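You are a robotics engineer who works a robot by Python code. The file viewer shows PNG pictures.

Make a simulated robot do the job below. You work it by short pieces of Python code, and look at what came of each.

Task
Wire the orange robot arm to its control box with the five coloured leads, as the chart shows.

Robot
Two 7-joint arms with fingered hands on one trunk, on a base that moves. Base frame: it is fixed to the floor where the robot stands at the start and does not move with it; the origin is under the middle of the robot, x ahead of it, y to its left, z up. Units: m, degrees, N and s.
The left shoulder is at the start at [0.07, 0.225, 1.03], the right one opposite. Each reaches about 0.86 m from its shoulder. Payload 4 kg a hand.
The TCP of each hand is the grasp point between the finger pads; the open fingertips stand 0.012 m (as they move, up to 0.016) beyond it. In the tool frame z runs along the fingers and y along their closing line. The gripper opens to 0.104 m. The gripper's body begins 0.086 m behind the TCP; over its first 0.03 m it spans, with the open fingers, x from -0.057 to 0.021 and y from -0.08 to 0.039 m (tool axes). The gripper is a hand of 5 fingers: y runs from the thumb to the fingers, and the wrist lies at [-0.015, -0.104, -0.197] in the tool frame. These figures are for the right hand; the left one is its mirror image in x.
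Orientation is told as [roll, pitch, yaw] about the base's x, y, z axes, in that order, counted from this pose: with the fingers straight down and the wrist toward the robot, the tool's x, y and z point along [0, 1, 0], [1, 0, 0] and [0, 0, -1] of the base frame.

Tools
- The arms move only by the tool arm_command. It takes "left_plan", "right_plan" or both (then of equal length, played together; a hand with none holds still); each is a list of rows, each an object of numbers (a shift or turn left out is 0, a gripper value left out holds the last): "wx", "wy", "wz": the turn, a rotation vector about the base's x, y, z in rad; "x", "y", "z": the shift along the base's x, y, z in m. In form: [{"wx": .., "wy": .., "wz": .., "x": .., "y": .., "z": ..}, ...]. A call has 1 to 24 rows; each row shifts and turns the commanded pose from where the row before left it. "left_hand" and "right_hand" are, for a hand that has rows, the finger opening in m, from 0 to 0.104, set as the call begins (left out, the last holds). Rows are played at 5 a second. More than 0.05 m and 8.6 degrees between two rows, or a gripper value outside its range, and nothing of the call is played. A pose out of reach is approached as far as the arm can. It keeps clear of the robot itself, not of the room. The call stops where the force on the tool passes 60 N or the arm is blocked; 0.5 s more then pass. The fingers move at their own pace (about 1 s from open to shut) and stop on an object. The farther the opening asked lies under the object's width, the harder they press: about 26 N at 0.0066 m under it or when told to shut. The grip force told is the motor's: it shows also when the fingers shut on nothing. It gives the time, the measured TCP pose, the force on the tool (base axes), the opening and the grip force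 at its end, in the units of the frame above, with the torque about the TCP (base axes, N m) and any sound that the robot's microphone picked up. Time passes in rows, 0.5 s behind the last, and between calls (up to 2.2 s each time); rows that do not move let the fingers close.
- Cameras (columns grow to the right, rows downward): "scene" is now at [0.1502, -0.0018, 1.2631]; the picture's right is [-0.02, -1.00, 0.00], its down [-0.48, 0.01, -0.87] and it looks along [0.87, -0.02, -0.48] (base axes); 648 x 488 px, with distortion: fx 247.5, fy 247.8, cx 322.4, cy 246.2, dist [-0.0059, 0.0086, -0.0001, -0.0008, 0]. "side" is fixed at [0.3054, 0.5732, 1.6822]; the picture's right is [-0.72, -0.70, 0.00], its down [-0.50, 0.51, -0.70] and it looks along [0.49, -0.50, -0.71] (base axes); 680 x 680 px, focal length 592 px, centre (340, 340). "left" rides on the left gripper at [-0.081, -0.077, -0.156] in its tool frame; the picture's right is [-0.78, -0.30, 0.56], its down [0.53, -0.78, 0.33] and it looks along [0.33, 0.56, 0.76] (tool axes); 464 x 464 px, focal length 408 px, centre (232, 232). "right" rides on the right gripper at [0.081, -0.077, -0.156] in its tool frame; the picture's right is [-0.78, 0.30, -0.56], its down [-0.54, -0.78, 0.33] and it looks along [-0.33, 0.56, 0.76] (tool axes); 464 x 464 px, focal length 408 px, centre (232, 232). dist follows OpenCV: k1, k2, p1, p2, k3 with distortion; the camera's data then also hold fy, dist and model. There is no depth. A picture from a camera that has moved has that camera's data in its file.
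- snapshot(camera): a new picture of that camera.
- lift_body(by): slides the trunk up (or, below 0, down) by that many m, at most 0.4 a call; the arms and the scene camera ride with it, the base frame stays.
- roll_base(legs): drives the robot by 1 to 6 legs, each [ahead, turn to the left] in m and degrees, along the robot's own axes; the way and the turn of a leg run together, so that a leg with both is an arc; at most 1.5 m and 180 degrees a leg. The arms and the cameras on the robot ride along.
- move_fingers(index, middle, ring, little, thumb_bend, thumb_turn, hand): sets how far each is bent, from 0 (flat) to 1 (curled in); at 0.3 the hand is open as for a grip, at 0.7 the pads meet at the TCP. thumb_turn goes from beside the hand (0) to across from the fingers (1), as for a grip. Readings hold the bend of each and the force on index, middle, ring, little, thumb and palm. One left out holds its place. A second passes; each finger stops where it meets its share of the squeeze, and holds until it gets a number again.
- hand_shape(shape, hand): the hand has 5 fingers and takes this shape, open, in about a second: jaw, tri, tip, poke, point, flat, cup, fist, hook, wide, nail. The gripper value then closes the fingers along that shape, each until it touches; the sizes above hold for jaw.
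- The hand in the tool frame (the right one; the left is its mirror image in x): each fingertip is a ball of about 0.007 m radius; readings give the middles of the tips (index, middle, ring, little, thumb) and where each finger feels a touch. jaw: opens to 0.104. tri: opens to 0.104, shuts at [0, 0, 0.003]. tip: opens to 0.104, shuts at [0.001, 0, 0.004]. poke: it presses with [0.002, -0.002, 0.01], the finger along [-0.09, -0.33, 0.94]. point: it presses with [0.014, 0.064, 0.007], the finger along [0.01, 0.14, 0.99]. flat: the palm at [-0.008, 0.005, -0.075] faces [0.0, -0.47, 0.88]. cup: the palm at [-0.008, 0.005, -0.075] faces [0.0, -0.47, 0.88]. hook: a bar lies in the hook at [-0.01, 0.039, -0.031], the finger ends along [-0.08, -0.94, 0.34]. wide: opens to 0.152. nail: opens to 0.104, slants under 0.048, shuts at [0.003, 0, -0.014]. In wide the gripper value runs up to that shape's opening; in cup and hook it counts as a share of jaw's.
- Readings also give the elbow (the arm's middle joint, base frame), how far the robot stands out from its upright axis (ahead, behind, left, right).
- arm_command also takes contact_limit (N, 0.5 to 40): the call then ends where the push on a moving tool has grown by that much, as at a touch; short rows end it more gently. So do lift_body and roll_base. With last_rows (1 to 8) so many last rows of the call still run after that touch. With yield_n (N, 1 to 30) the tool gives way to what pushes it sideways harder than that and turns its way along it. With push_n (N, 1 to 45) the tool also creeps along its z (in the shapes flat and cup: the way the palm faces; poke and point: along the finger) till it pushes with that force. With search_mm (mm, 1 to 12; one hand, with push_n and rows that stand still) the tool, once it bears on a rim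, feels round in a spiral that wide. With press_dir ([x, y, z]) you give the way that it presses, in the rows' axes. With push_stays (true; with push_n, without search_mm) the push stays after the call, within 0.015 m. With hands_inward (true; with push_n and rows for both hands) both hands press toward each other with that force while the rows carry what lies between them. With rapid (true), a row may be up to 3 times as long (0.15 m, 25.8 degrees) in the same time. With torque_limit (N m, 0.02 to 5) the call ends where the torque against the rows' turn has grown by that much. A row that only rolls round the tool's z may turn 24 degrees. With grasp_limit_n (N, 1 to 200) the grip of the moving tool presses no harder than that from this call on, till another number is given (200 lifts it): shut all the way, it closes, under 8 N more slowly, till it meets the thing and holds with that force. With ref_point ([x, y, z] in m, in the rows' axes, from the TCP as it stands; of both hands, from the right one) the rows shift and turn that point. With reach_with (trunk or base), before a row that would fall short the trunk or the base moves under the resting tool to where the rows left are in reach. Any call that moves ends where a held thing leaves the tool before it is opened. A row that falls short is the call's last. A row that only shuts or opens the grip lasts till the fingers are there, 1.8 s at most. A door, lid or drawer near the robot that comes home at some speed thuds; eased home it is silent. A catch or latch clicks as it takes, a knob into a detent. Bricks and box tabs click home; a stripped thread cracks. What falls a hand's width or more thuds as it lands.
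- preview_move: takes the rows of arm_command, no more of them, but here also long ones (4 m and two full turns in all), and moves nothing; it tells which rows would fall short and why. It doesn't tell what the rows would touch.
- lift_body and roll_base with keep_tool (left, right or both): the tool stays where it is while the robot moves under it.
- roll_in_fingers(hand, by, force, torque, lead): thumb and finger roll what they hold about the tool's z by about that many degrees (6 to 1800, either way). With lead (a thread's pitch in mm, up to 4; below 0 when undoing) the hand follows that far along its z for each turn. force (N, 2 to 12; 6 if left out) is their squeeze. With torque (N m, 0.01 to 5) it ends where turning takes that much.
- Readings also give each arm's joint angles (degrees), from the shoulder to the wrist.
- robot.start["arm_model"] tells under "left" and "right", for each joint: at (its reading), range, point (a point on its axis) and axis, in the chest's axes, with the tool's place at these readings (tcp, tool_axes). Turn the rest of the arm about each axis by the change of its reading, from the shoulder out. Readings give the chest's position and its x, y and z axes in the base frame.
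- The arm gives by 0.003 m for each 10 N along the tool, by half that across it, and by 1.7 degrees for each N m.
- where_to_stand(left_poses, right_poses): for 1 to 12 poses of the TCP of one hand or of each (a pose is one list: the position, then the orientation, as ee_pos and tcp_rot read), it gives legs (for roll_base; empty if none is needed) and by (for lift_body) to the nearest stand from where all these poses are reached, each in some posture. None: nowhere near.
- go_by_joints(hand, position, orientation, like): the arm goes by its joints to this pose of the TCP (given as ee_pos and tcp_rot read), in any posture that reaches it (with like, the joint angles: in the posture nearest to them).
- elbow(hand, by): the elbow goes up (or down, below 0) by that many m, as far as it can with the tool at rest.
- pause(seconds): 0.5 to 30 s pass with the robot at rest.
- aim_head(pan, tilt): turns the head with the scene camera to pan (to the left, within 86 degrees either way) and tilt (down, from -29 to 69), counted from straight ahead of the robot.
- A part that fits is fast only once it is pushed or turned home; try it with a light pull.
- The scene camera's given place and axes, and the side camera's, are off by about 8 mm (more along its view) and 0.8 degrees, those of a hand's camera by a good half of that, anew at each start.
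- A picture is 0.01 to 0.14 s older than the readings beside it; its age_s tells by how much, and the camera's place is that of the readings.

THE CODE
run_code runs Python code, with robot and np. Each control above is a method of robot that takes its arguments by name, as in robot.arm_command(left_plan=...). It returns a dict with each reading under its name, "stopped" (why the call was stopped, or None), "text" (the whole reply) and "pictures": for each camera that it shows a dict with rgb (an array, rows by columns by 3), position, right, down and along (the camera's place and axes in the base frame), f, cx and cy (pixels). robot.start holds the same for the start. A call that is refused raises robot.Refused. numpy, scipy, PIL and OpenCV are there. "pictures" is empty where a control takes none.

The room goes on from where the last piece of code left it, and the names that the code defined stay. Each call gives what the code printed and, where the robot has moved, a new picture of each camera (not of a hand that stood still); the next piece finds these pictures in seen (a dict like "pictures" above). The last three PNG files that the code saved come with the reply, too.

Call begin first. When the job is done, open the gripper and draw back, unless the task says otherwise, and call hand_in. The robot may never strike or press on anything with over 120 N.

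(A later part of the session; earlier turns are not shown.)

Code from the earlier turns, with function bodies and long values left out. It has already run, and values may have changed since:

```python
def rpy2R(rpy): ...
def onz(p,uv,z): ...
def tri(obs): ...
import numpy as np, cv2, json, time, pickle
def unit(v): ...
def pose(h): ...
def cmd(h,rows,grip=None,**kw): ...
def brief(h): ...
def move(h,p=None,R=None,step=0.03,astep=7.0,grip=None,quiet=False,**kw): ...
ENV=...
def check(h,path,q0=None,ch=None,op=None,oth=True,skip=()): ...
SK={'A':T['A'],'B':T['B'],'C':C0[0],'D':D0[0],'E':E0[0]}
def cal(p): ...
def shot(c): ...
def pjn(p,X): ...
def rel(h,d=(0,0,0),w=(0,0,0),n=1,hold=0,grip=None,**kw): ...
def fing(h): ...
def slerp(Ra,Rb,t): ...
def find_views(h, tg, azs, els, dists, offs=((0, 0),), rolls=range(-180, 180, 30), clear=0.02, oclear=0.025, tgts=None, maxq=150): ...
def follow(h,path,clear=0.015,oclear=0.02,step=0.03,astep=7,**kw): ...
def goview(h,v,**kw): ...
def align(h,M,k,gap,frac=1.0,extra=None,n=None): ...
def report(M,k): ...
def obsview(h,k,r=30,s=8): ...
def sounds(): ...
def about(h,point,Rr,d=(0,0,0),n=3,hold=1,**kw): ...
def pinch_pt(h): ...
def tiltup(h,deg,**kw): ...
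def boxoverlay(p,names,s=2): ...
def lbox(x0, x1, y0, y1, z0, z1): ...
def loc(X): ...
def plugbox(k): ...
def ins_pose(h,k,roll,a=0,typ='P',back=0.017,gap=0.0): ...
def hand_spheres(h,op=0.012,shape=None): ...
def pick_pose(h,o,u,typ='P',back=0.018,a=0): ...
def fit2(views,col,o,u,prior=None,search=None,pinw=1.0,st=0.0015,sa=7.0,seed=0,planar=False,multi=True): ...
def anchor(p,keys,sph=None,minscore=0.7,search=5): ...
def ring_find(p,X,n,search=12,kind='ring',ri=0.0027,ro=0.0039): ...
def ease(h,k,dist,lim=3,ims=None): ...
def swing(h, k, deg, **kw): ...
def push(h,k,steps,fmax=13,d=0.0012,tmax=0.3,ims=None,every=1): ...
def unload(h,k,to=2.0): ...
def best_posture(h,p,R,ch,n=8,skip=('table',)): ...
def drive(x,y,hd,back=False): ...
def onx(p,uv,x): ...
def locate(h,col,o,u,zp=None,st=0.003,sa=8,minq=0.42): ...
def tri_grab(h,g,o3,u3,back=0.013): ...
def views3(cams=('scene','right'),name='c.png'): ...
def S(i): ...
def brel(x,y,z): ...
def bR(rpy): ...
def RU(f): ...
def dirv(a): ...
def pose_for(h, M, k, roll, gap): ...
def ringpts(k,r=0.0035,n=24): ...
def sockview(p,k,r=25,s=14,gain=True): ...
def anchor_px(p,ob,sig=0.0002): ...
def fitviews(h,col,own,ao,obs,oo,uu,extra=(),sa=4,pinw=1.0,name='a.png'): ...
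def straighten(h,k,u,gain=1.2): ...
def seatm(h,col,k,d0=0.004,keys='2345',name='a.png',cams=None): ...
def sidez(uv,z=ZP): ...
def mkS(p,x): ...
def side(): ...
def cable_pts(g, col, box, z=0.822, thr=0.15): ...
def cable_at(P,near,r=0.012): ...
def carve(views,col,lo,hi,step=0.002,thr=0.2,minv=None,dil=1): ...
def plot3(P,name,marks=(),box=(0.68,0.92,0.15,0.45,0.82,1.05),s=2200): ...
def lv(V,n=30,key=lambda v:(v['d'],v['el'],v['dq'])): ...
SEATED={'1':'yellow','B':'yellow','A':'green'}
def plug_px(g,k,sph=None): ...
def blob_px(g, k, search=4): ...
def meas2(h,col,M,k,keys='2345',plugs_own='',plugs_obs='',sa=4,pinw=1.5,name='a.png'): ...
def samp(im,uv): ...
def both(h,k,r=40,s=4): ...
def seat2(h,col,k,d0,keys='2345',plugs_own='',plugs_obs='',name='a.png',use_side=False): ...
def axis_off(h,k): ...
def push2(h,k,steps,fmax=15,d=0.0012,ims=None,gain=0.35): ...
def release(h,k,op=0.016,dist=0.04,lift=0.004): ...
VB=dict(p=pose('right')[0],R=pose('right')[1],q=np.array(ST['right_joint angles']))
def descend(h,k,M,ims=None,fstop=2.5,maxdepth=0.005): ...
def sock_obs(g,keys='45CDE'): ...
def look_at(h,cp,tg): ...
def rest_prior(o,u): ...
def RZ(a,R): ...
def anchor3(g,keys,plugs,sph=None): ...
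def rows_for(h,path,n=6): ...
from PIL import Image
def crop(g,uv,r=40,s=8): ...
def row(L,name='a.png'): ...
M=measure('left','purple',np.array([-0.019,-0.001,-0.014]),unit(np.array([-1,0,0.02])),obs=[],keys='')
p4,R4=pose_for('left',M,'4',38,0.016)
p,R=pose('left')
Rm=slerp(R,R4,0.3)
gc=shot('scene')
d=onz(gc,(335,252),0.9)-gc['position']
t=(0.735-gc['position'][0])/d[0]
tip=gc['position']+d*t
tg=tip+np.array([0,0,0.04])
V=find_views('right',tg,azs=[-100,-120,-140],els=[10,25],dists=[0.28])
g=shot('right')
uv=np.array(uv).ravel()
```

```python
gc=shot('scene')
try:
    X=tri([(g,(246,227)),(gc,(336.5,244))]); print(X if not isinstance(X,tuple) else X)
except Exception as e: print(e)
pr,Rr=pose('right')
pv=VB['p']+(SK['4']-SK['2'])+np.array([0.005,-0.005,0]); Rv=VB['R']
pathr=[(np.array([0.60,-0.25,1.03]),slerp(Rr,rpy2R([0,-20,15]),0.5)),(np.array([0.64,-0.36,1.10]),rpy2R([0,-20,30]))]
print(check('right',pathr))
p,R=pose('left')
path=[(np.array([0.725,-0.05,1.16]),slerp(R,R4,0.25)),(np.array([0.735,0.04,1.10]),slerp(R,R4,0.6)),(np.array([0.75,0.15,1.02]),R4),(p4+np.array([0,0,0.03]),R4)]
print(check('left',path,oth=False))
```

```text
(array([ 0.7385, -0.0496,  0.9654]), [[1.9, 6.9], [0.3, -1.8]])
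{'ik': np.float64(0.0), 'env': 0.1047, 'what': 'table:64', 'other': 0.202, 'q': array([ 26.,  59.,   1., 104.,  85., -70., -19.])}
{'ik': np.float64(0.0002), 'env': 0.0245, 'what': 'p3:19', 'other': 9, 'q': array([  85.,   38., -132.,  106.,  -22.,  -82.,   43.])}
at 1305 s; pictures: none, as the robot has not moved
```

```python
follow('right',pathr)
for pp,R_ in path:
    move('left',pp,R_,step=0.011,astep=4,quiet=True); fing('left')
brief('left')
```

```text
right pos [0.6392, -0.3596, 1.1002] rot [-0.1, -20.0, 29.8] F [0.5, -0.9, -0.1] open 0.019 gf 0.1 q [26.1, 59.7, 1.3, 104.2, 85.5, -69.6, -18.4] stop None
  left open 0.0058 gf 20.1 ff [18.3, 0.0, 0.0, 0.0, 17.6, 0.1] F [-0.19, 0.03, -0.42] tips [-0.0039, 0.0083, -0.0135] [-0.0026, -0.0105, -0.0149] ['left_touch: [[-0.0036, 0.0035, -0.0133], -, -, -, [-0.0046, -0.0072, -0.0153]]']
  left open 0.0058 gf 19.3 ff [18.2, 0.1, 0.0, 0.0, 17.5, 0.1] F [-0.19, 0.03, -0.42] tips [-0.0039, 0.0083, -0.0135] [-0.0033, -0.0126, -0.015] ['left_touch: [[-0.0036, 0.0044, -0.0143], -, -, -, [-0.0038, -0.0071, -0.0143]]']
  left open 0.005 gf 19.9 ff [17.8, 0.0, 0.0, 0.1, 17.9, 0.1] F [-0.19, 0.03, -0.42] tips [-0.0051, 0.0097, -0.0141] [-0.0027, -0.0112, -0.0157] ['left_touch: [[-0.0035, 0.005, -0.0141], -, -, -, [-0.0033, -0.0061, -0.0149]]']
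  left open 0.005 gf 19.7 ff [17.8, 0.1, 0.0, 0.0, 17.9, 0.0] F [-0.19, 0.03, -0.42] tips [-0.0051, 0.0097, -0.0141] [-0.0027, -0.0112, -0.0157] ['left_touch: [[-0.0041, 0.005, -0.0146], -, -, -, [-0.0025, -0.0059, -0.015]]']
left pos [0.7671, 0.2456, 0.9478] rot [86.1, 0.4, -51.9] F [0.9, 0.2, -0.4] open 0.005 gf 19.7 q [79.4, 41.1, -123.8, 105.1, -25.2, -79.6, 38.1] stop None
at 1319 s; pictures: scene, right, left, side
```

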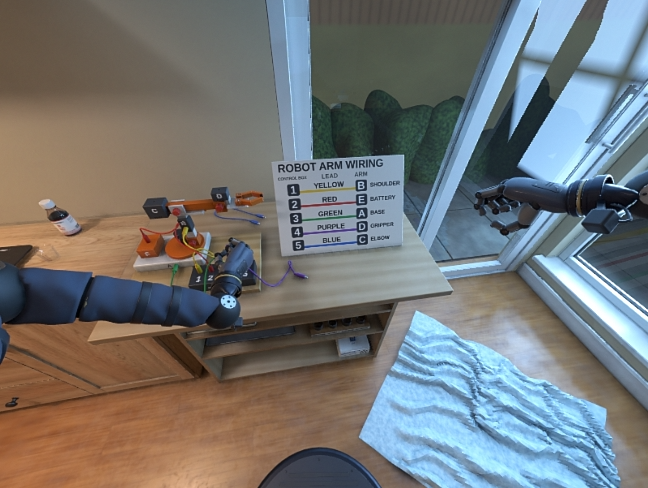

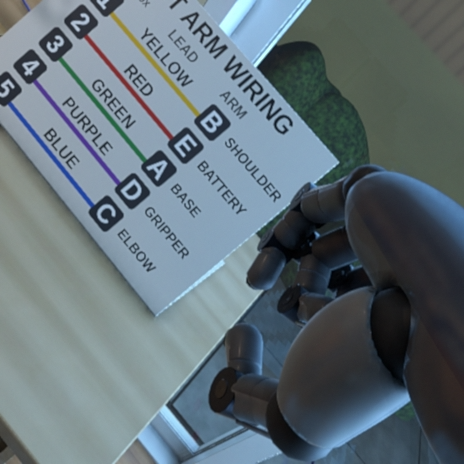

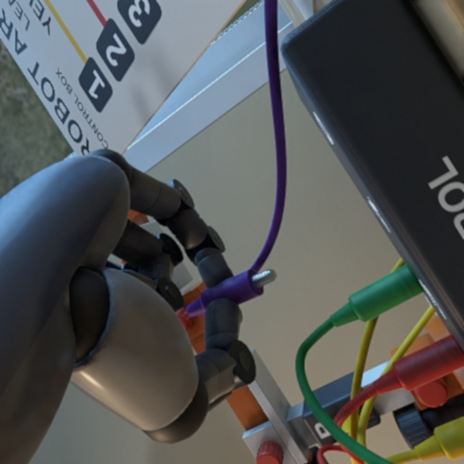

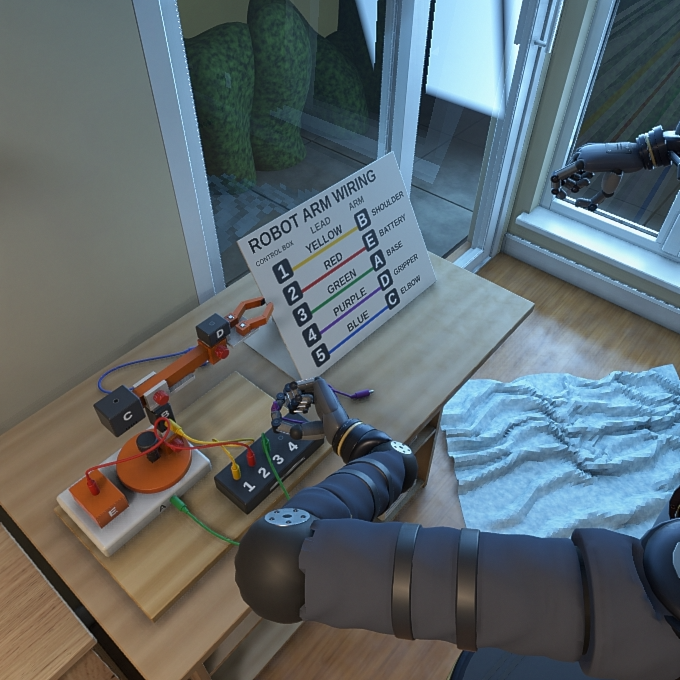

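```python
p,R=pose('right')
path=[(np.array([0.70,-0.20,1.08]),slerp(R,Rv,0.5)),(pv+np.array([-0.04,-0.08,0.06]),Rv),(pv,Rv)]
c=check('right',path); print(c)
if c['ik']<0.003 and c['env']>0.02 and c['other']>0.03:
    follow('right',path)
    move('left',p4+np.array([0,0,0.002]),R4,step=0.008)
    M=meas2('left','purple',M,'4','45','123','123',sa=5)
```

```text
{'ik': np.float64(0.0002), 'env': 0.0866, 'what': 'grip:39', 'other': 0.058, 'q': array([  40.,    4.,  -32.,   67.,   89.,  -49., -120.])}
right pos [0.7889, 0.076, 0.9526] rot [-59.2, -19.2, 110.9] F [-0.2, -0.1, -0.4] open 0.019 gf 0.0 q [41.5, 5.6, -34.2, 67.3, 90.6, -47.1, -120.4] stop None
left pos [0.767, 0.2419, 0.9206] rot [86.0, 0.5, -51.9] F [0.0, -0.5, 0.3] open 0.005 gf 20.6 q [75.8, 39.1, -123.6, 101.3, -27.2, -79.9, 40.0] stop None
   err mm 1.9 deg 0.1
   marks left [('p2', [0.2, 0.4], 0.292), ('p3', [0.5, 0.9], 0.349)]
   anchor left [-0.3 -0.5 -0.1] [ 0.  0. -0.]
   marks right [('4', [0.2, 1.0], 19), ('5', [0.0, 1.4], 25), ('p1', [0.6, 0.2], 0.301), ('p2', [-0.1, 1.1], 0.362), ('p3', [-0.2, 0.6], 0.344)]
   anchor right [-0.6  0.7  0.1] [-0.03  0.02 -0.03]
plug world [0.7528 0.2353 0.9013] [-0.106   0.0816 -0.991 ] tip [0.7519 0.2361 0.8923] | tool [-0.0208 -0.0034 -0.0138] [-0.9919 -0.1213  0.0367] [(145, 0.63), (72, 0.32)] 0.524 [[0.1, -0.1], [0.1, -0.1]]
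   tip-socket mm [-2.14  0.44 18.11] depth -18.1 lateral 2.2 tilt 7.7
at 1327 s; pictures: scene, right, left, side, a.png
```

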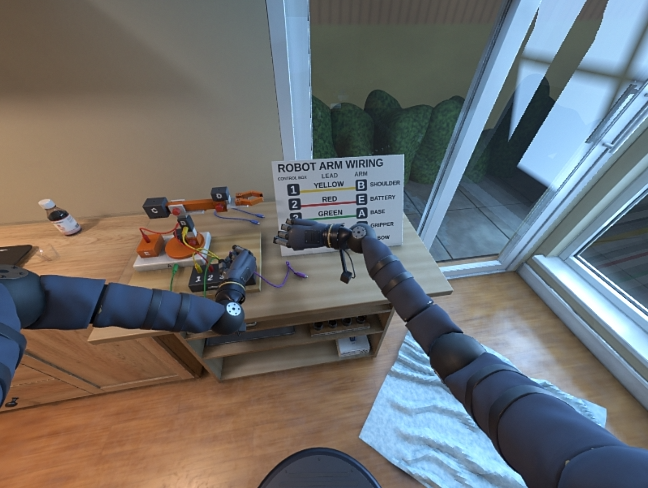

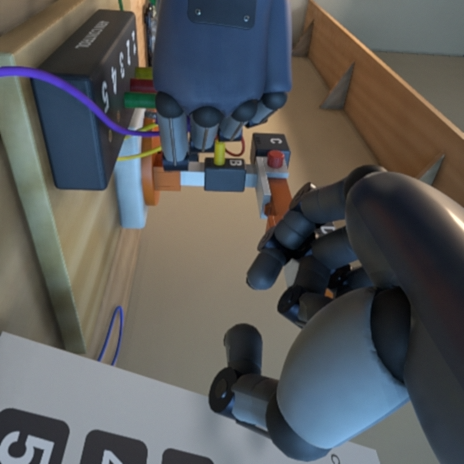

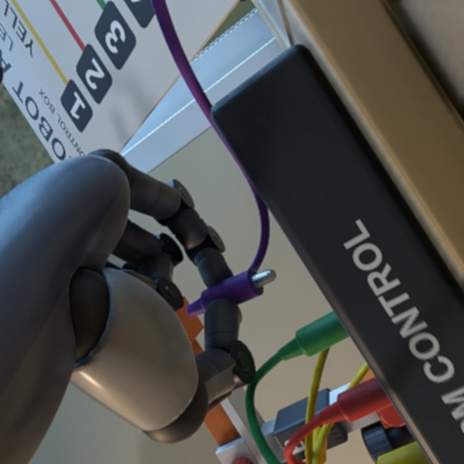

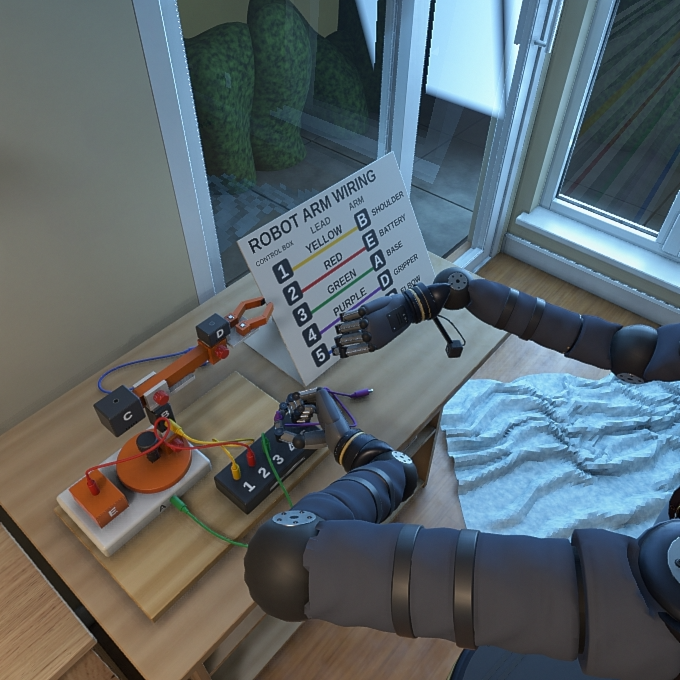

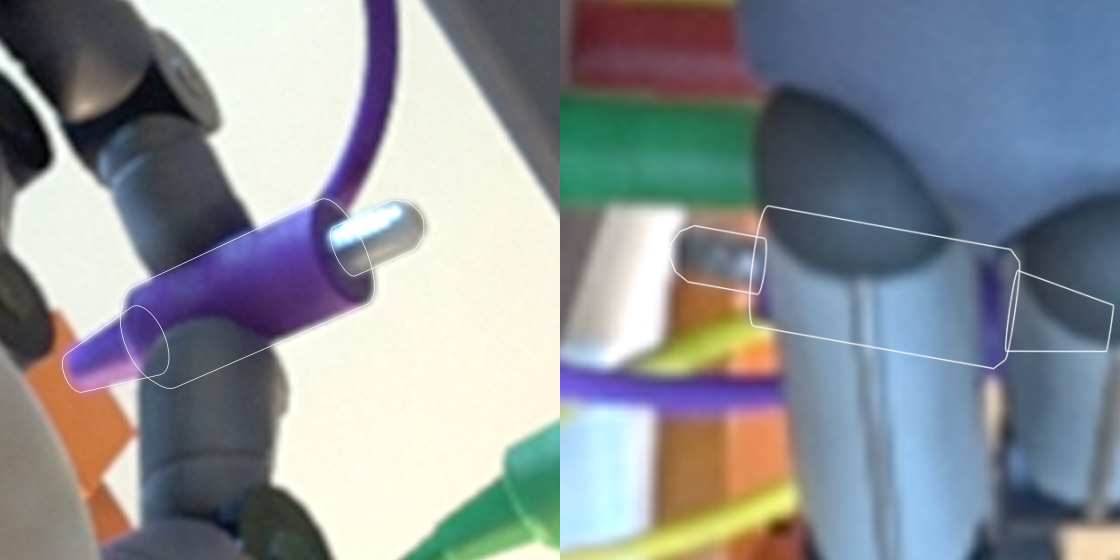

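```python
align('left',M,'4',0.006,0.9)
M=meas2('left','purple',M,'4','45','123','123',sa=3); fing('left')
```

```text
align d [ -0.6   1.7 -11.3] deg 6.9 clear (0.0064, 'p3:19')
   marks left []
   marks right [('4', [0.2, 0.8], 20)]
   anchor right [-0.3  0.1 -0.1] [-0.01  0.01  0.04]
plug world [0.7532 0.2353 0.8897] [-0.1792 -0.0428 -0.9829] tip [0.7516 0.2349 0.8808] | tool [-0.0198 -0.0028 -0.015 ] [-0.9757 -0.1806 -0.1241] [(126, 0.39), (74, 0.34)] 0.356 [[-1.0, 2.2], [-0.2, 0.2]]
   tip-socket mm [-2.41 -0.69  6.61] depth -6.6 lateral 2.5 tilt 10.6
  left open 0.005 gf 20.1 ff [17.8, 0.1, 0.0, 0.2, 17.9, 0.0] F [-0.31, -0.19, 0.02] tips [-0.0051, 0.0097, -0.0141] [-0.0027, -0.0112, -0.0157] ['left_touch: [[-0.004, 0.0054, -0.0141], -, -, -, [-0.0031, -0.0058, -0.0166]]']
at 1329 s; pictures: scene, left, side, a.png
```

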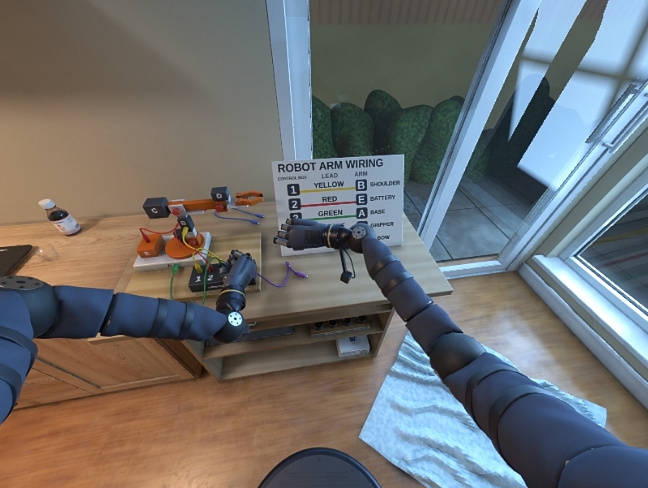

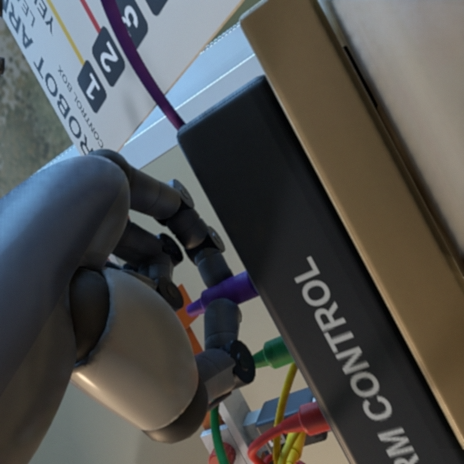

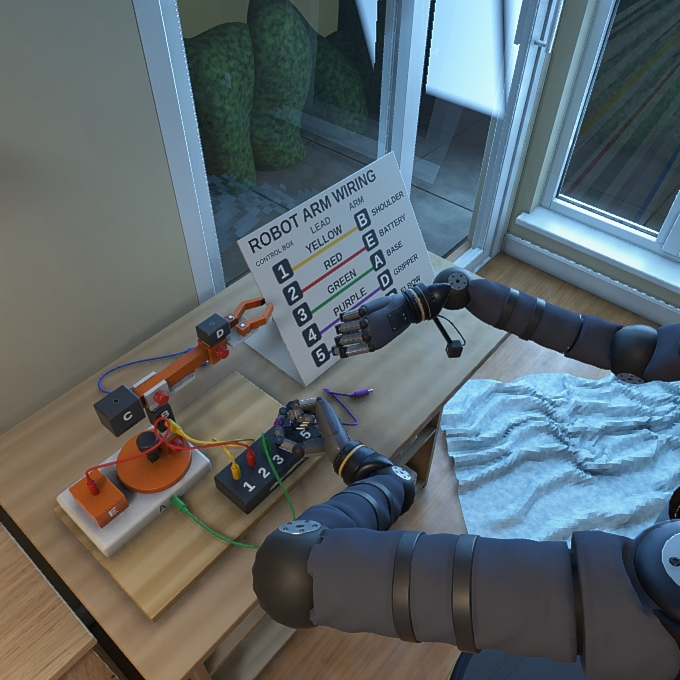

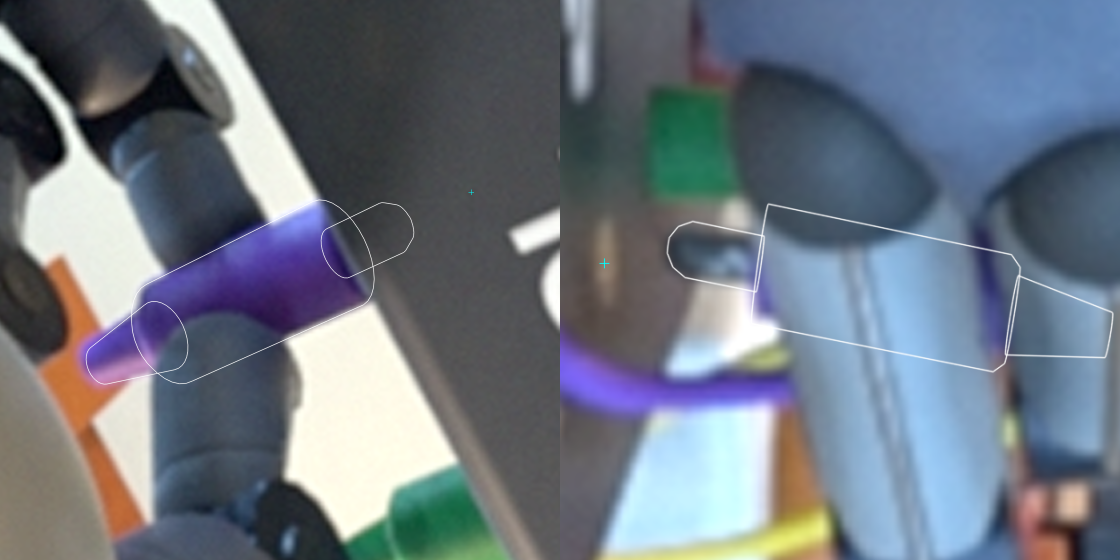

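```python
M['oo']=np.array([-0.0208,-0.0034,-0.0138]); M['uu']=unit(np.array([-0.9919,-0.1213,0.0367]))
rel('left',(0,0,0.013),n=3,hold=1)
M=meas2('left','purple',M,'4','45','123','123',sa=2)
```

```text
marks left [('p2', [-4.2, -1.8], 0.254)]
   anchor left [-0.2  0.9 -1. ] [-0.05  0.05  0.06]
   marks right [('4', [0.4, 0.2], 18), ('5', [0.2, 0.8], 25), ('p1', [-0.1, -0.5], 0.328), ('p2', [0.2, 0.5], 0.373), ('p3', [-0.1, 0.2], 0.361)]
   anchor right [-0.5  0.4 -0.2] [ 0.03  0.03 -0.07]
plug world [0.7547 0.2366 0.9013] [ 0.0055  0.0155 -0.9999] tip [0.7547 0.2367 0.8923] | tool [-0.0208 -0.0034 -0.0139] [-0.9916 -0.1149  0.0594] [(144, 0.6), (77, 0.4)] 0.53 [[-0.0, 0.0], [-0.0, -0.0]]
   tip-socket mm [ 0.69  1.06 18.07] depth -18.1 lateral 1.3 tilt 0.9
at 1331 s; pictures: scene, left, side, a.png
```

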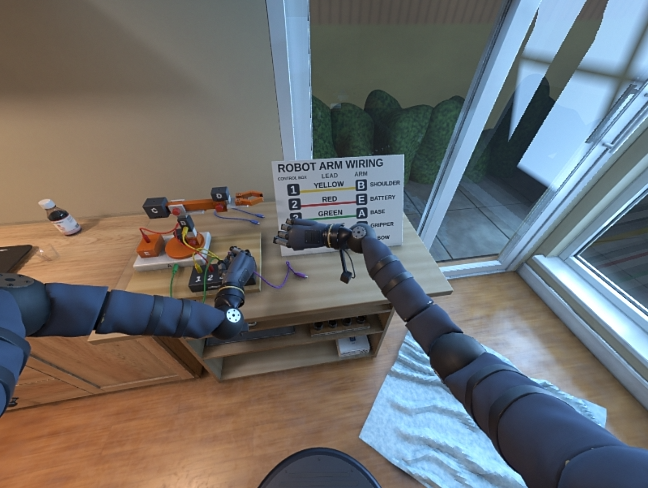

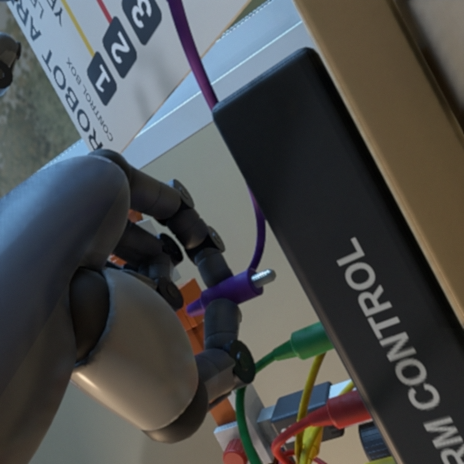

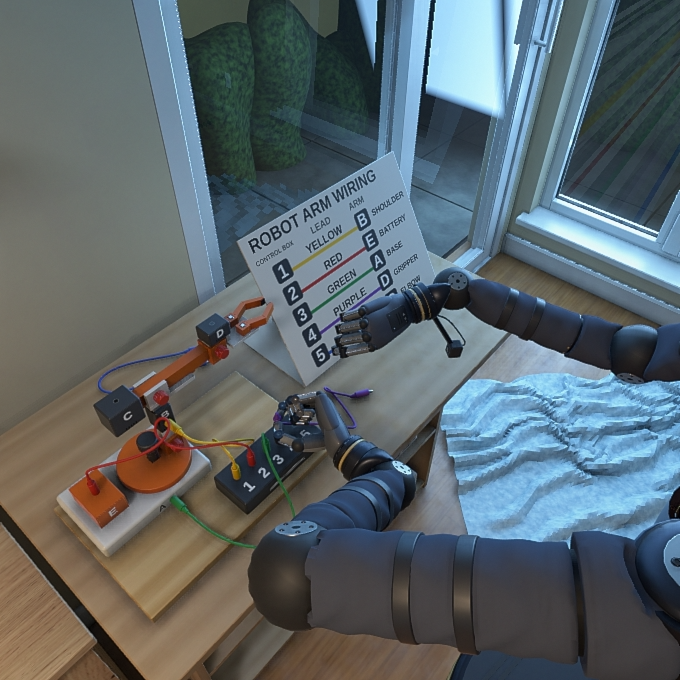

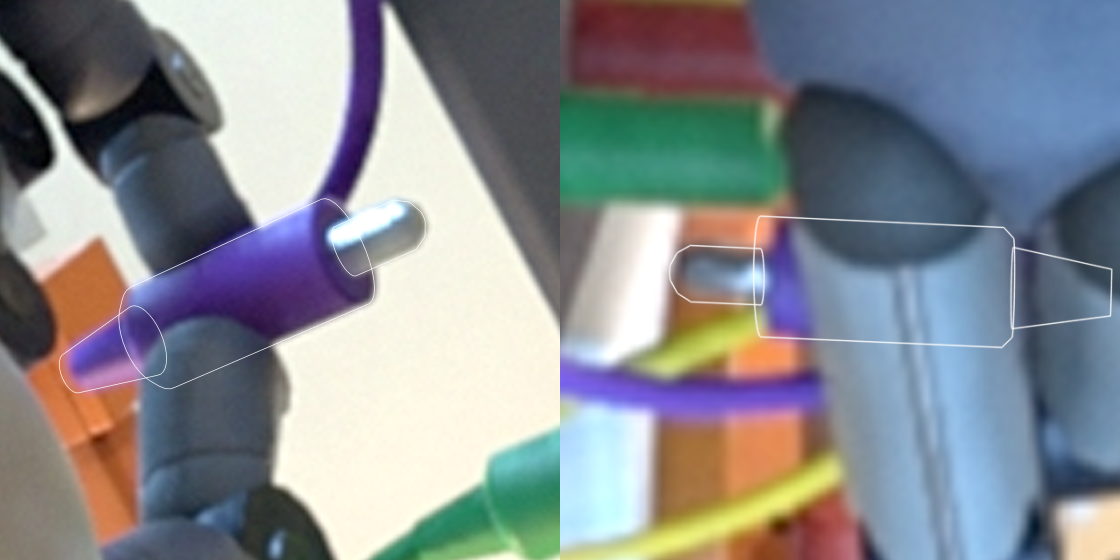

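```python
align('left',M,'4',0.004,1.0,extra=np.array([0.0003,0.0006,0]))
ims=[obsview('left','4')] if False else []
M2=dict(M)
t,R=pose('left'); tipw=t+R@(M['oo']+M['uu']*0.009); print('kin tip-socket',np.round((tipw-SK['4'])*1000,2))
row([obsview('left','4')] if isinstance(obsview('left','4'),Image.Image) else [crop(shot('right'),(140,120),30,8)])
```

```text
Traceback (most recent call last):
  File "code250", line 1, in <module>
    align('left',M,'4',0.004,1.0,extra=np.array([0.0003,0.0006,0]))
    ~~~~~^^^^^^^^^^^^^^^^^^^^^^^^^^^^^^^^^^^^^^^^^^^^^^^^^^^^^^^^^^
  File "code50", line 5, in align
    print('   align d',(d*1000).round(1),'deg',np.degrees(np.linalg.norm(logR(Rr))).round(1),'clear',hand_clear(h,tn,Rr@M['R'],ST[h+'_opening'],ST[h+'_shape']))
                                                                         ~~~~^^^^
ValueError: Expected `matrix` to have shape (3, 3) or (N, 3, 3), got (3,)
at 1331 s; pictures: none, as the robot has not moved
```

```python
dd=np.array([-0.0003,-0.0006,0])
M['o']=M['o']+dd; M['tip']=M['tip']+dd
align('left',M,'4',0.004,1.0)
t,R=pose('left'); tipw=t+R@(M['oo']+M['uu']*0.009); print('kin tip-socket',np.round((tipw-SK['4'])*1000,2))
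im=obsview('left','4'); print(type(im))
row([im])
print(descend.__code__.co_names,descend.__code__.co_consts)
```

```text
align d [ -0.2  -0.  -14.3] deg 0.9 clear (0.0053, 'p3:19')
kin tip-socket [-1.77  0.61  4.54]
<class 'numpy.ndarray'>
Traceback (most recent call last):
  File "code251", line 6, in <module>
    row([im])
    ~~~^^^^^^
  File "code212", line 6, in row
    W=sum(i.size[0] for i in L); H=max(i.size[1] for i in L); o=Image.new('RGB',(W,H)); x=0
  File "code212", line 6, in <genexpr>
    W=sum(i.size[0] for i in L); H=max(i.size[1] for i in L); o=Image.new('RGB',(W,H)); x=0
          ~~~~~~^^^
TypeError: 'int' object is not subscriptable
at 1333 s; pictures: scene, left, side
```

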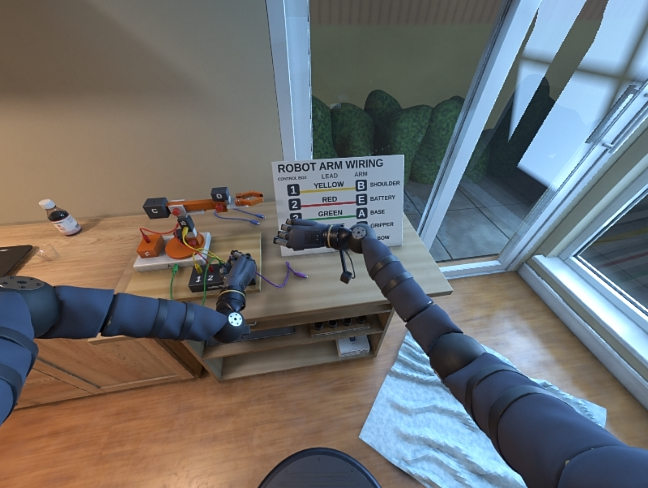

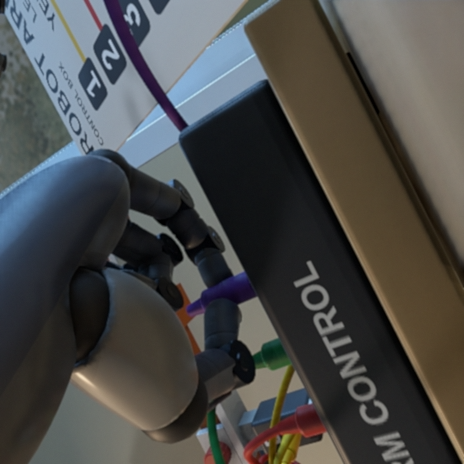

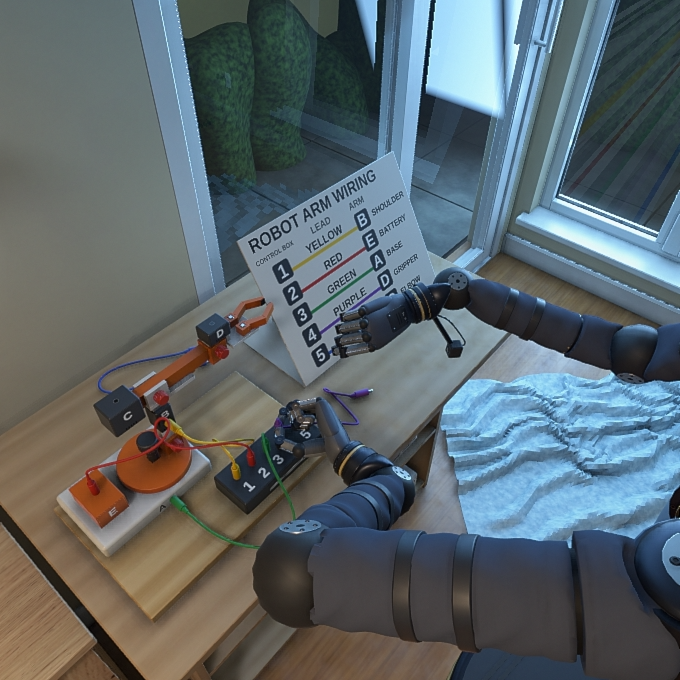

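```python
def A2I(a): return Image.fromarray(np.asarray(a).astype(np.uint8))
def kin(h,M,k):
    t,R=pose(h); tipw=t+R@(M['oo']+M['uu']*0.009); return np.round((tipw-SK[k])*1000,2)
ims=[im]
rel('left',(0.0014,-0.0003,0),n=2,hold=1)
print(kin('left',M,'4'))
ims.append(obsview('left','4'))
row([A2I(i) for i in ims])
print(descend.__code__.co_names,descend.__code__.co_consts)
```

```text
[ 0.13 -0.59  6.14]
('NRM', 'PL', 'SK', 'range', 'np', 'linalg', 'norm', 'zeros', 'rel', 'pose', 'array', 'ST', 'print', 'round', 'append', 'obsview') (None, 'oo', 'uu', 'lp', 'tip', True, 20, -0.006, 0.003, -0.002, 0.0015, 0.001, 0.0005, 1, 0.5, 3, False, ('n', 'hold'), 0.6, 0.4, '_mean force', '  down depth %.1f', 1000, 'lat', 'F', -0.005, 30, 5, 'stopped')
at 1333 s; pictures: scene, side, a.png
```

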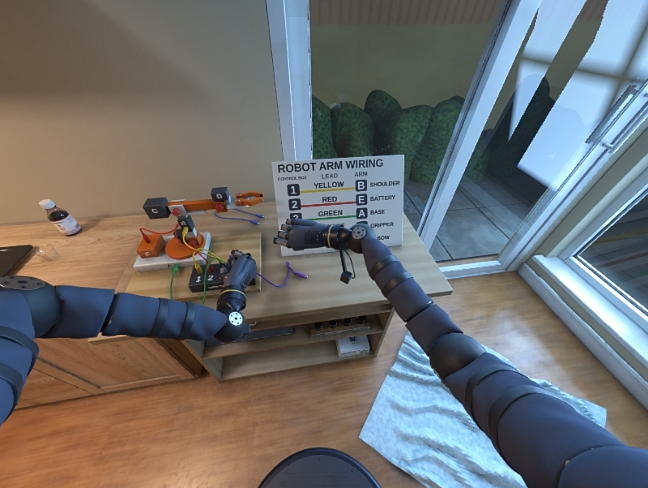

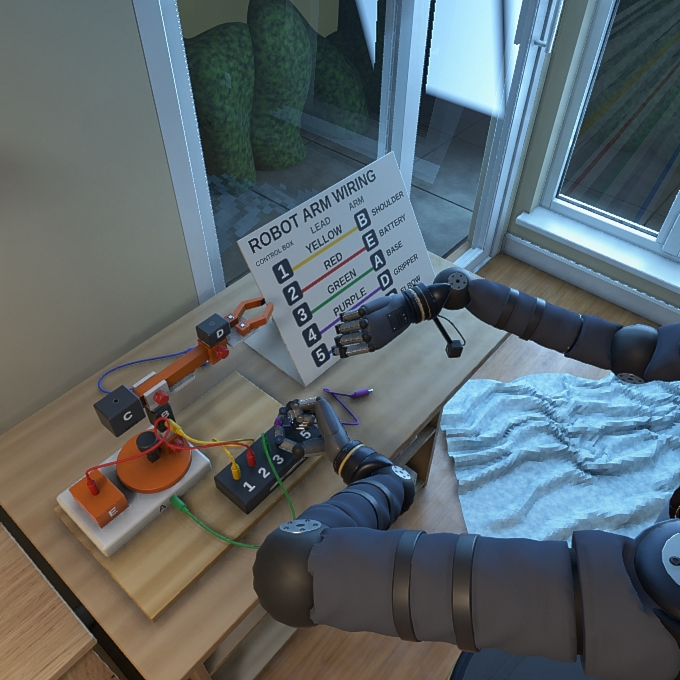

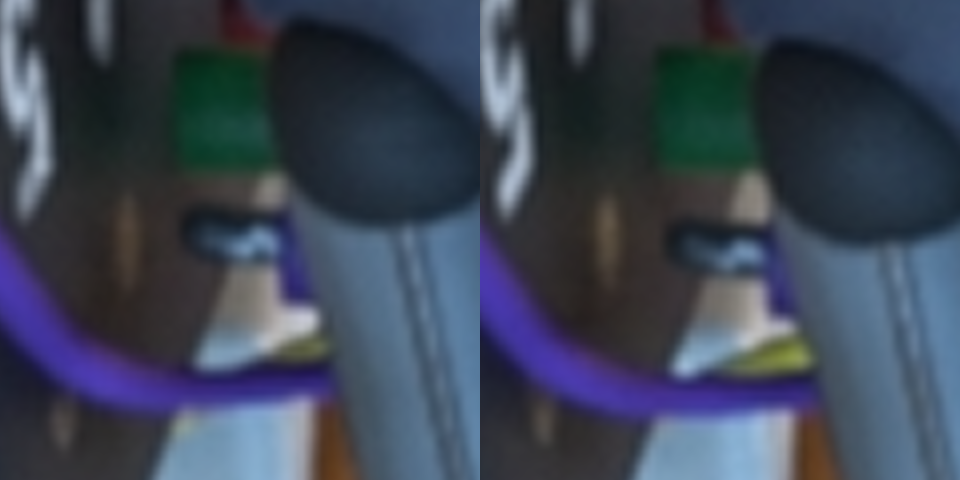

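```python
ims=[]
descend('left','4',M,ims)
fing('left')
row([A2I(i).resize((320,320)) for i in ims[-4:]])
```

```text
down depth -2.9 lat [-1.1 -0.3  0. ] F [-0.1  0.1  0.1]
  down depth 0.1 lat [-0.4 -1.5  0. ] F [0.1 0.2 0.6]
  down depth 1.6 lat [1.1 0.4 0. ] F [0.4 0.1 1.7]
  down depth 3.1 lat [ 0.7 -1.1  0. ] F [ 0.3 -0.   2.6]
  left open 0.0045 gf 20.0 ff [17.8, 0.1, 0.0, 0.1, 17.3, 0.0] F [0.26, -0.01, 2.55] tips [-0.0052, 0.0094, -0.0127] [-0.0024, -0.0102, -0.0156] ['left_touch: [[-0.0036, 0.0051, -0.0142], -, -, -, [-0.0017, -0.0058, -0.0163]]']
at 1337 s; pictures: scene, left, side, a.png
```

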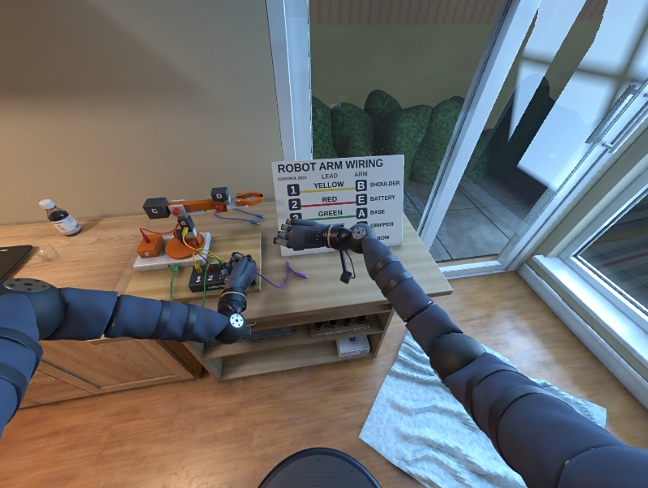

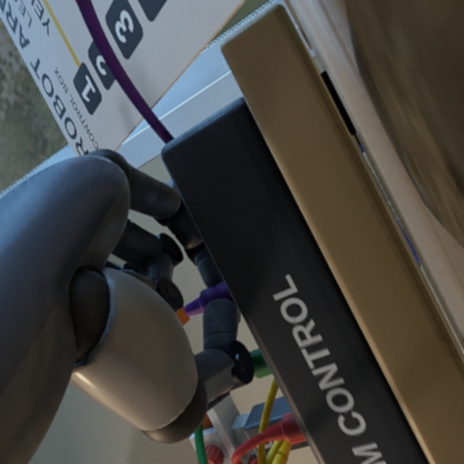

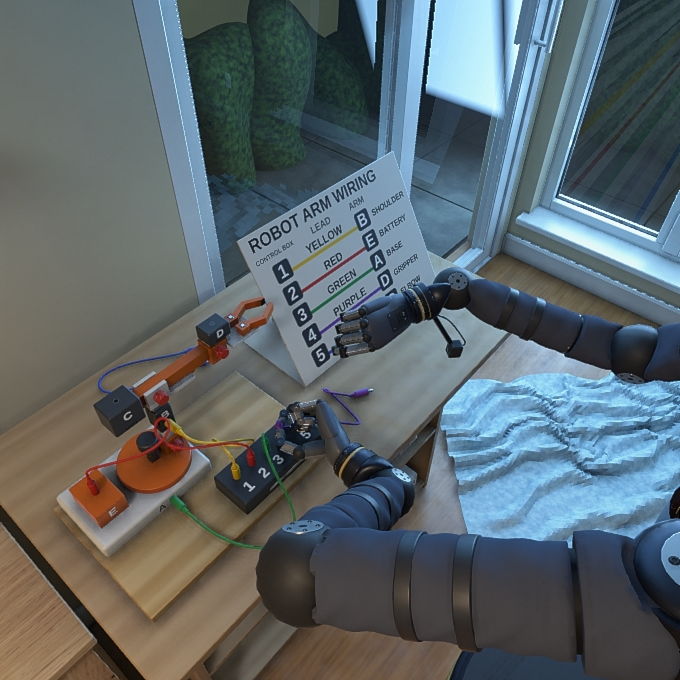

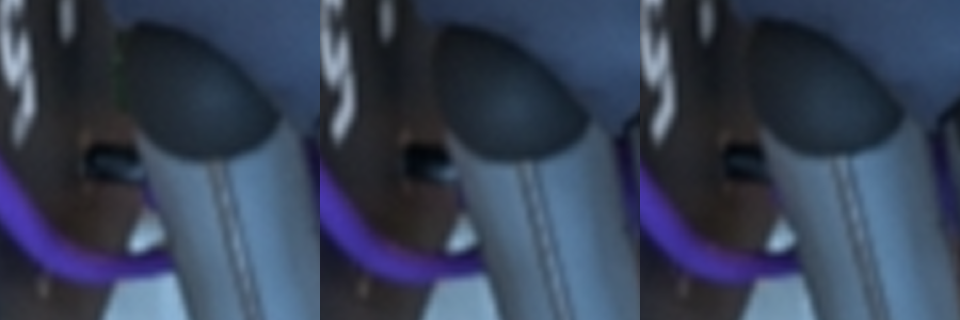

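```python
cmd('left',[{}]*2,grip=0.0,grasp_limit_n=24); fing('left')
swing('left','4',5)
ims=[]
push2('left','4',15,15,ims=ims,gain=0.2)
fing('left')
sel=ims[::max(1,len(ims)//4)][:4]+ims[-1:]
row([A2I(i).resize((300,300)) for i in sel])
```

```text
left open 0.0045 gf 23.8 ff [21.2, 0.2, 0.0, 0.1, 20.8, 0.1] F [0.78, -0.42, 2.46] tips [-0.0037, 0.0095, -0.0139] [-0.0002, -0.01, -0.016] ['left_touch: [[-0.004, 0.005, -0.0141], -, -, -, [-0.0022, -0.0056, -0.0163]]']
  push 0 h 24.6 off [ 2.  -0.4  0. ] Fax 3.1 lat [1.2 0.4 0. ] T [-0.   -0.05  0.02] 21.9 21.7 0.1 []
  push 1 h 24.3 off [ 1.1 -1.3  0. ] Fax 4.2 lat [ 1.2 -0.2  0. ] T [-0.   -0.04 -0.01] 21.7 22.0 0.1 []
  push 2 h 24.0 off [ 0.7 -0.8  0. ] Fax 5.2 lat [1.5 0.1 0. ] T [ 0.04 -0.03 -0.01] 21.8 21.7 0.1 []
  push 3 h 23.7 off [ 0.7 -0.4  0. ] Fax 5.7 lat [ 1.5 -0.3  0. ] T [-0.05 -0.03  0.01] 21.9 21.1 0.0 []
  push 4 h 22.7 off [ 1.  -0.7  0. ] Fax 6.9 lat [1.7 0.2 0. ] T [ 0.01 -0.05 -0.01] 21.7 21.3 0.1 []
  push 5 h 22.4 off [ 1.1 -0.5  0. ] Fax 7.1 lat [ 1.6 -0.   0. ] T [ 0.   -0.01 -0.  ] 21.8 21.2 0.1 []
  push 6 h 21.5 off [ 0.5 -1.3  0. ] Fax 8.8 lat [ 1.4 -0.4  0. ] T [-0.02 -0.06  0.01] 21.6 21.1 0.0 []
  push 7 h 19.7 off [ 1.  -1.6  0. ] Fax 10.2 lat [ 1.2 -0.7  0. ] T [-0.   -0.06 -0.03] 21.5 21.1 0.1 []
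  push 8 h 19.3 off [ 0.7 -1.8  0. ] Fax 10.4 lat [ 2.  -0.8  0. ] T [-0.02 -0.05  0.  ] 21.6 21.0 0.0 []
  push 9 h 17.0 off [ 0.5 -0.2  0. ] Fax 8.3 lat [ 1.2 -1.3  0. ] T [-0.01 -0.06 -0.02] 22.1 21.0 0.1 []
  push 10 h 15.9 off [ 1.4 -1.   0. ] Fax 10.0 lat [ 1.4 -1.   0. ] T [ 0.01 -0.04  0.03] 22.0 21.3 0.0 []
  push 11 h 15.7 off [ 1.4 -1.   0. ] Fax 10.6 lat [ 0.7 -0.5  0. ] T [-0.02 -0.08  0.03] 21.9 21.4 0.0 []
  push 12 h 15.5 off [ 1.5 -1.   0. ] Fax 11.9 lat [ 0.7 -0.6  0. ] T [-0.07 -0.04 -0.01] 21.6 21.7 0.1 []
  push 13 h 15.4 off [-1.6 -1.9  0. ] Fax 14.1 lat [ 2.  -1.5  0. ] T [-0.06 -0.08 -0.02] 22.2 21.0 0.0 []
  push 14 h 15.4 off [-0.8 -1.9  0. ] Fax 15.4 lat [ 0.5 -2.1  0. ] T [-0.03 -0.11 -0.02] 22.3 21.5 0.1 []
  left open 0.0046 gf 24.3 ff [22.3, 0.0, 0.0, 0.1, 21.5, 0.1] F [0.54, -2.07, 15.44] tips [-0.0037, 0.0095, -0.0139] [0.0018, -0.0096, -0.0175] ['left_touch: [[-0.0024, 0.0046, -0.0141], -, -, -, [0.0005, -0.0048, -0.016]]']
at 1352 s; pictures: scene, left, side, a.png
```

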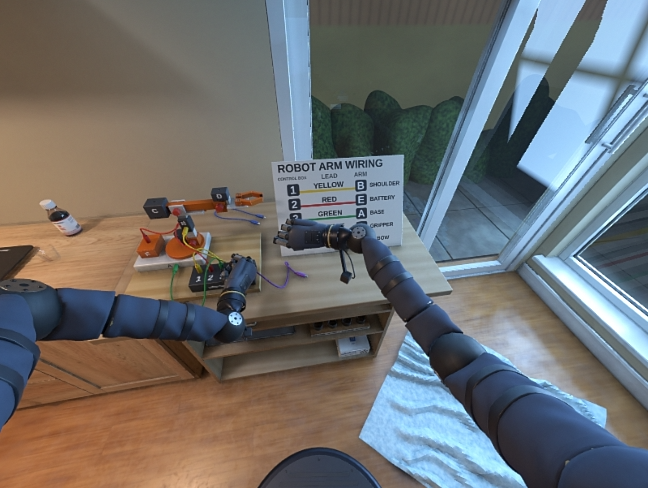

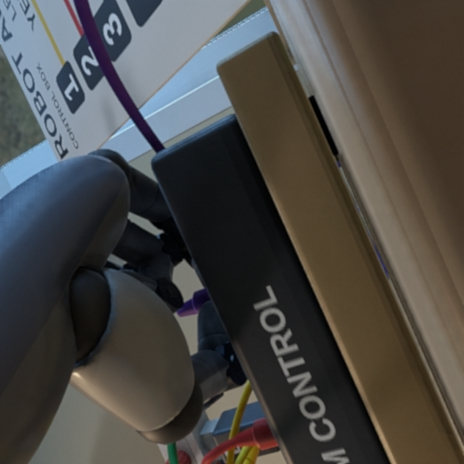

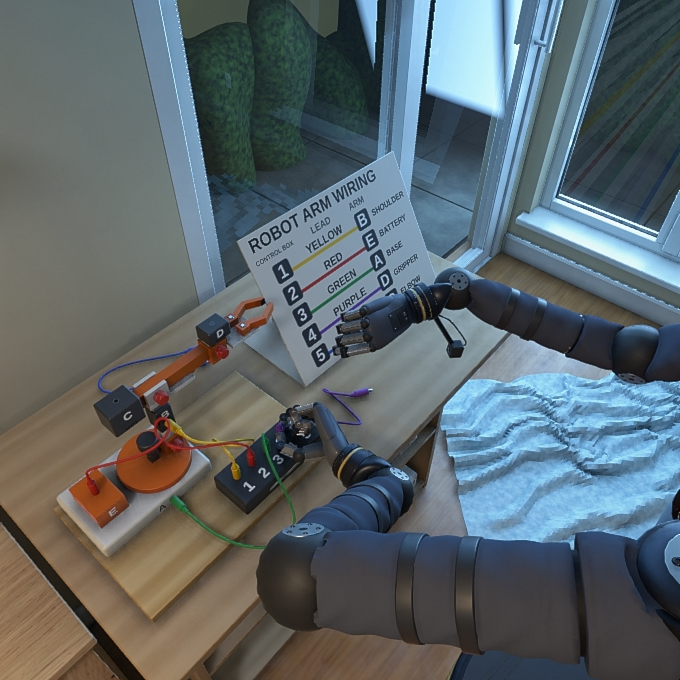

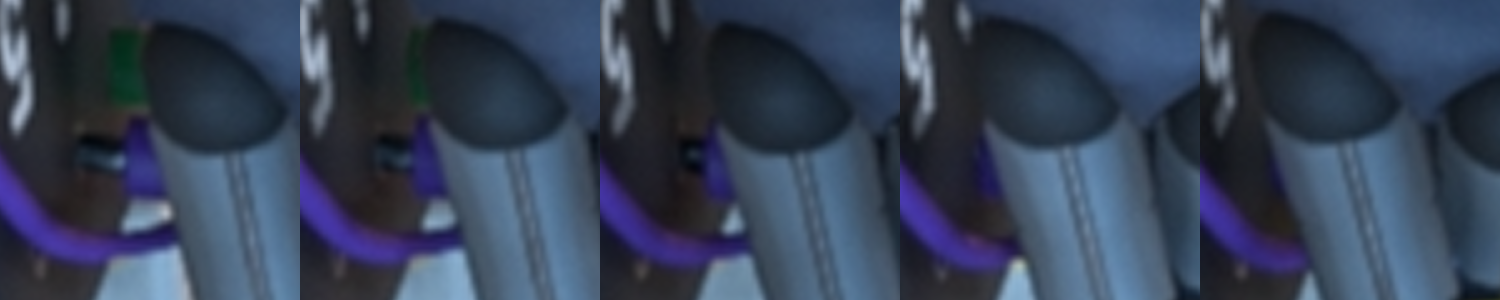

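```python
release('left','4')
rel('left',(0,0,0.025),n=3)
SEATED['4']='purple'; ENV['p4']=plugbox('4')
r=seat2('left','purple','4',0.0005,'5','123','123')
```

```text
unloaded [2.21, -1.4, 0.99]
  left open 0.0174 gf 0.0 ff [0.1, 0.1, 0.0, 0.0, 0.1, 0.1] F [0.35, -0.43, 0.58] tips [-0.0037, 0.0159, -0.0142] [-0.0022, -0.0159, -0.015] []
left pos [0.7543, 0.2372, 0.8934] rot [82.0, -6.6, -51.5] F [-0.3, -1.1, 1.1] open 0.0173 gf 0.0 q [70.3, 38.4, -122.0, 99.1, -31.8, -81.6, 48.9] stop None
   marks left [('p1', [-0.3, -1.7], 0.464), ('p2', [-1.0, -0.5], 0.358), ('p3', [-0.1, 1.1], 0.44)]
   anchor left [-1.8 -1.4 -0.5] [0.08 0.02 0.1 ]
   marks right [('p1', [0.4, 0.4], 0.397), ('p2', [0.6, 1.0], 0.45), ('p3', [0.7, 1.5], 0.407)]
   anchor right [-0.6  0.4 -0.4] [-0.01  0.03 -0.  ]
  out -0.1 mm u [-0.01  -0.013 -1.   ] 0.379 [(196, 0.4), (128, 0.35)] pinch [-34.8 -21.4  58.3]
at 1361 s; pictures: scene, left, side, a.png
```

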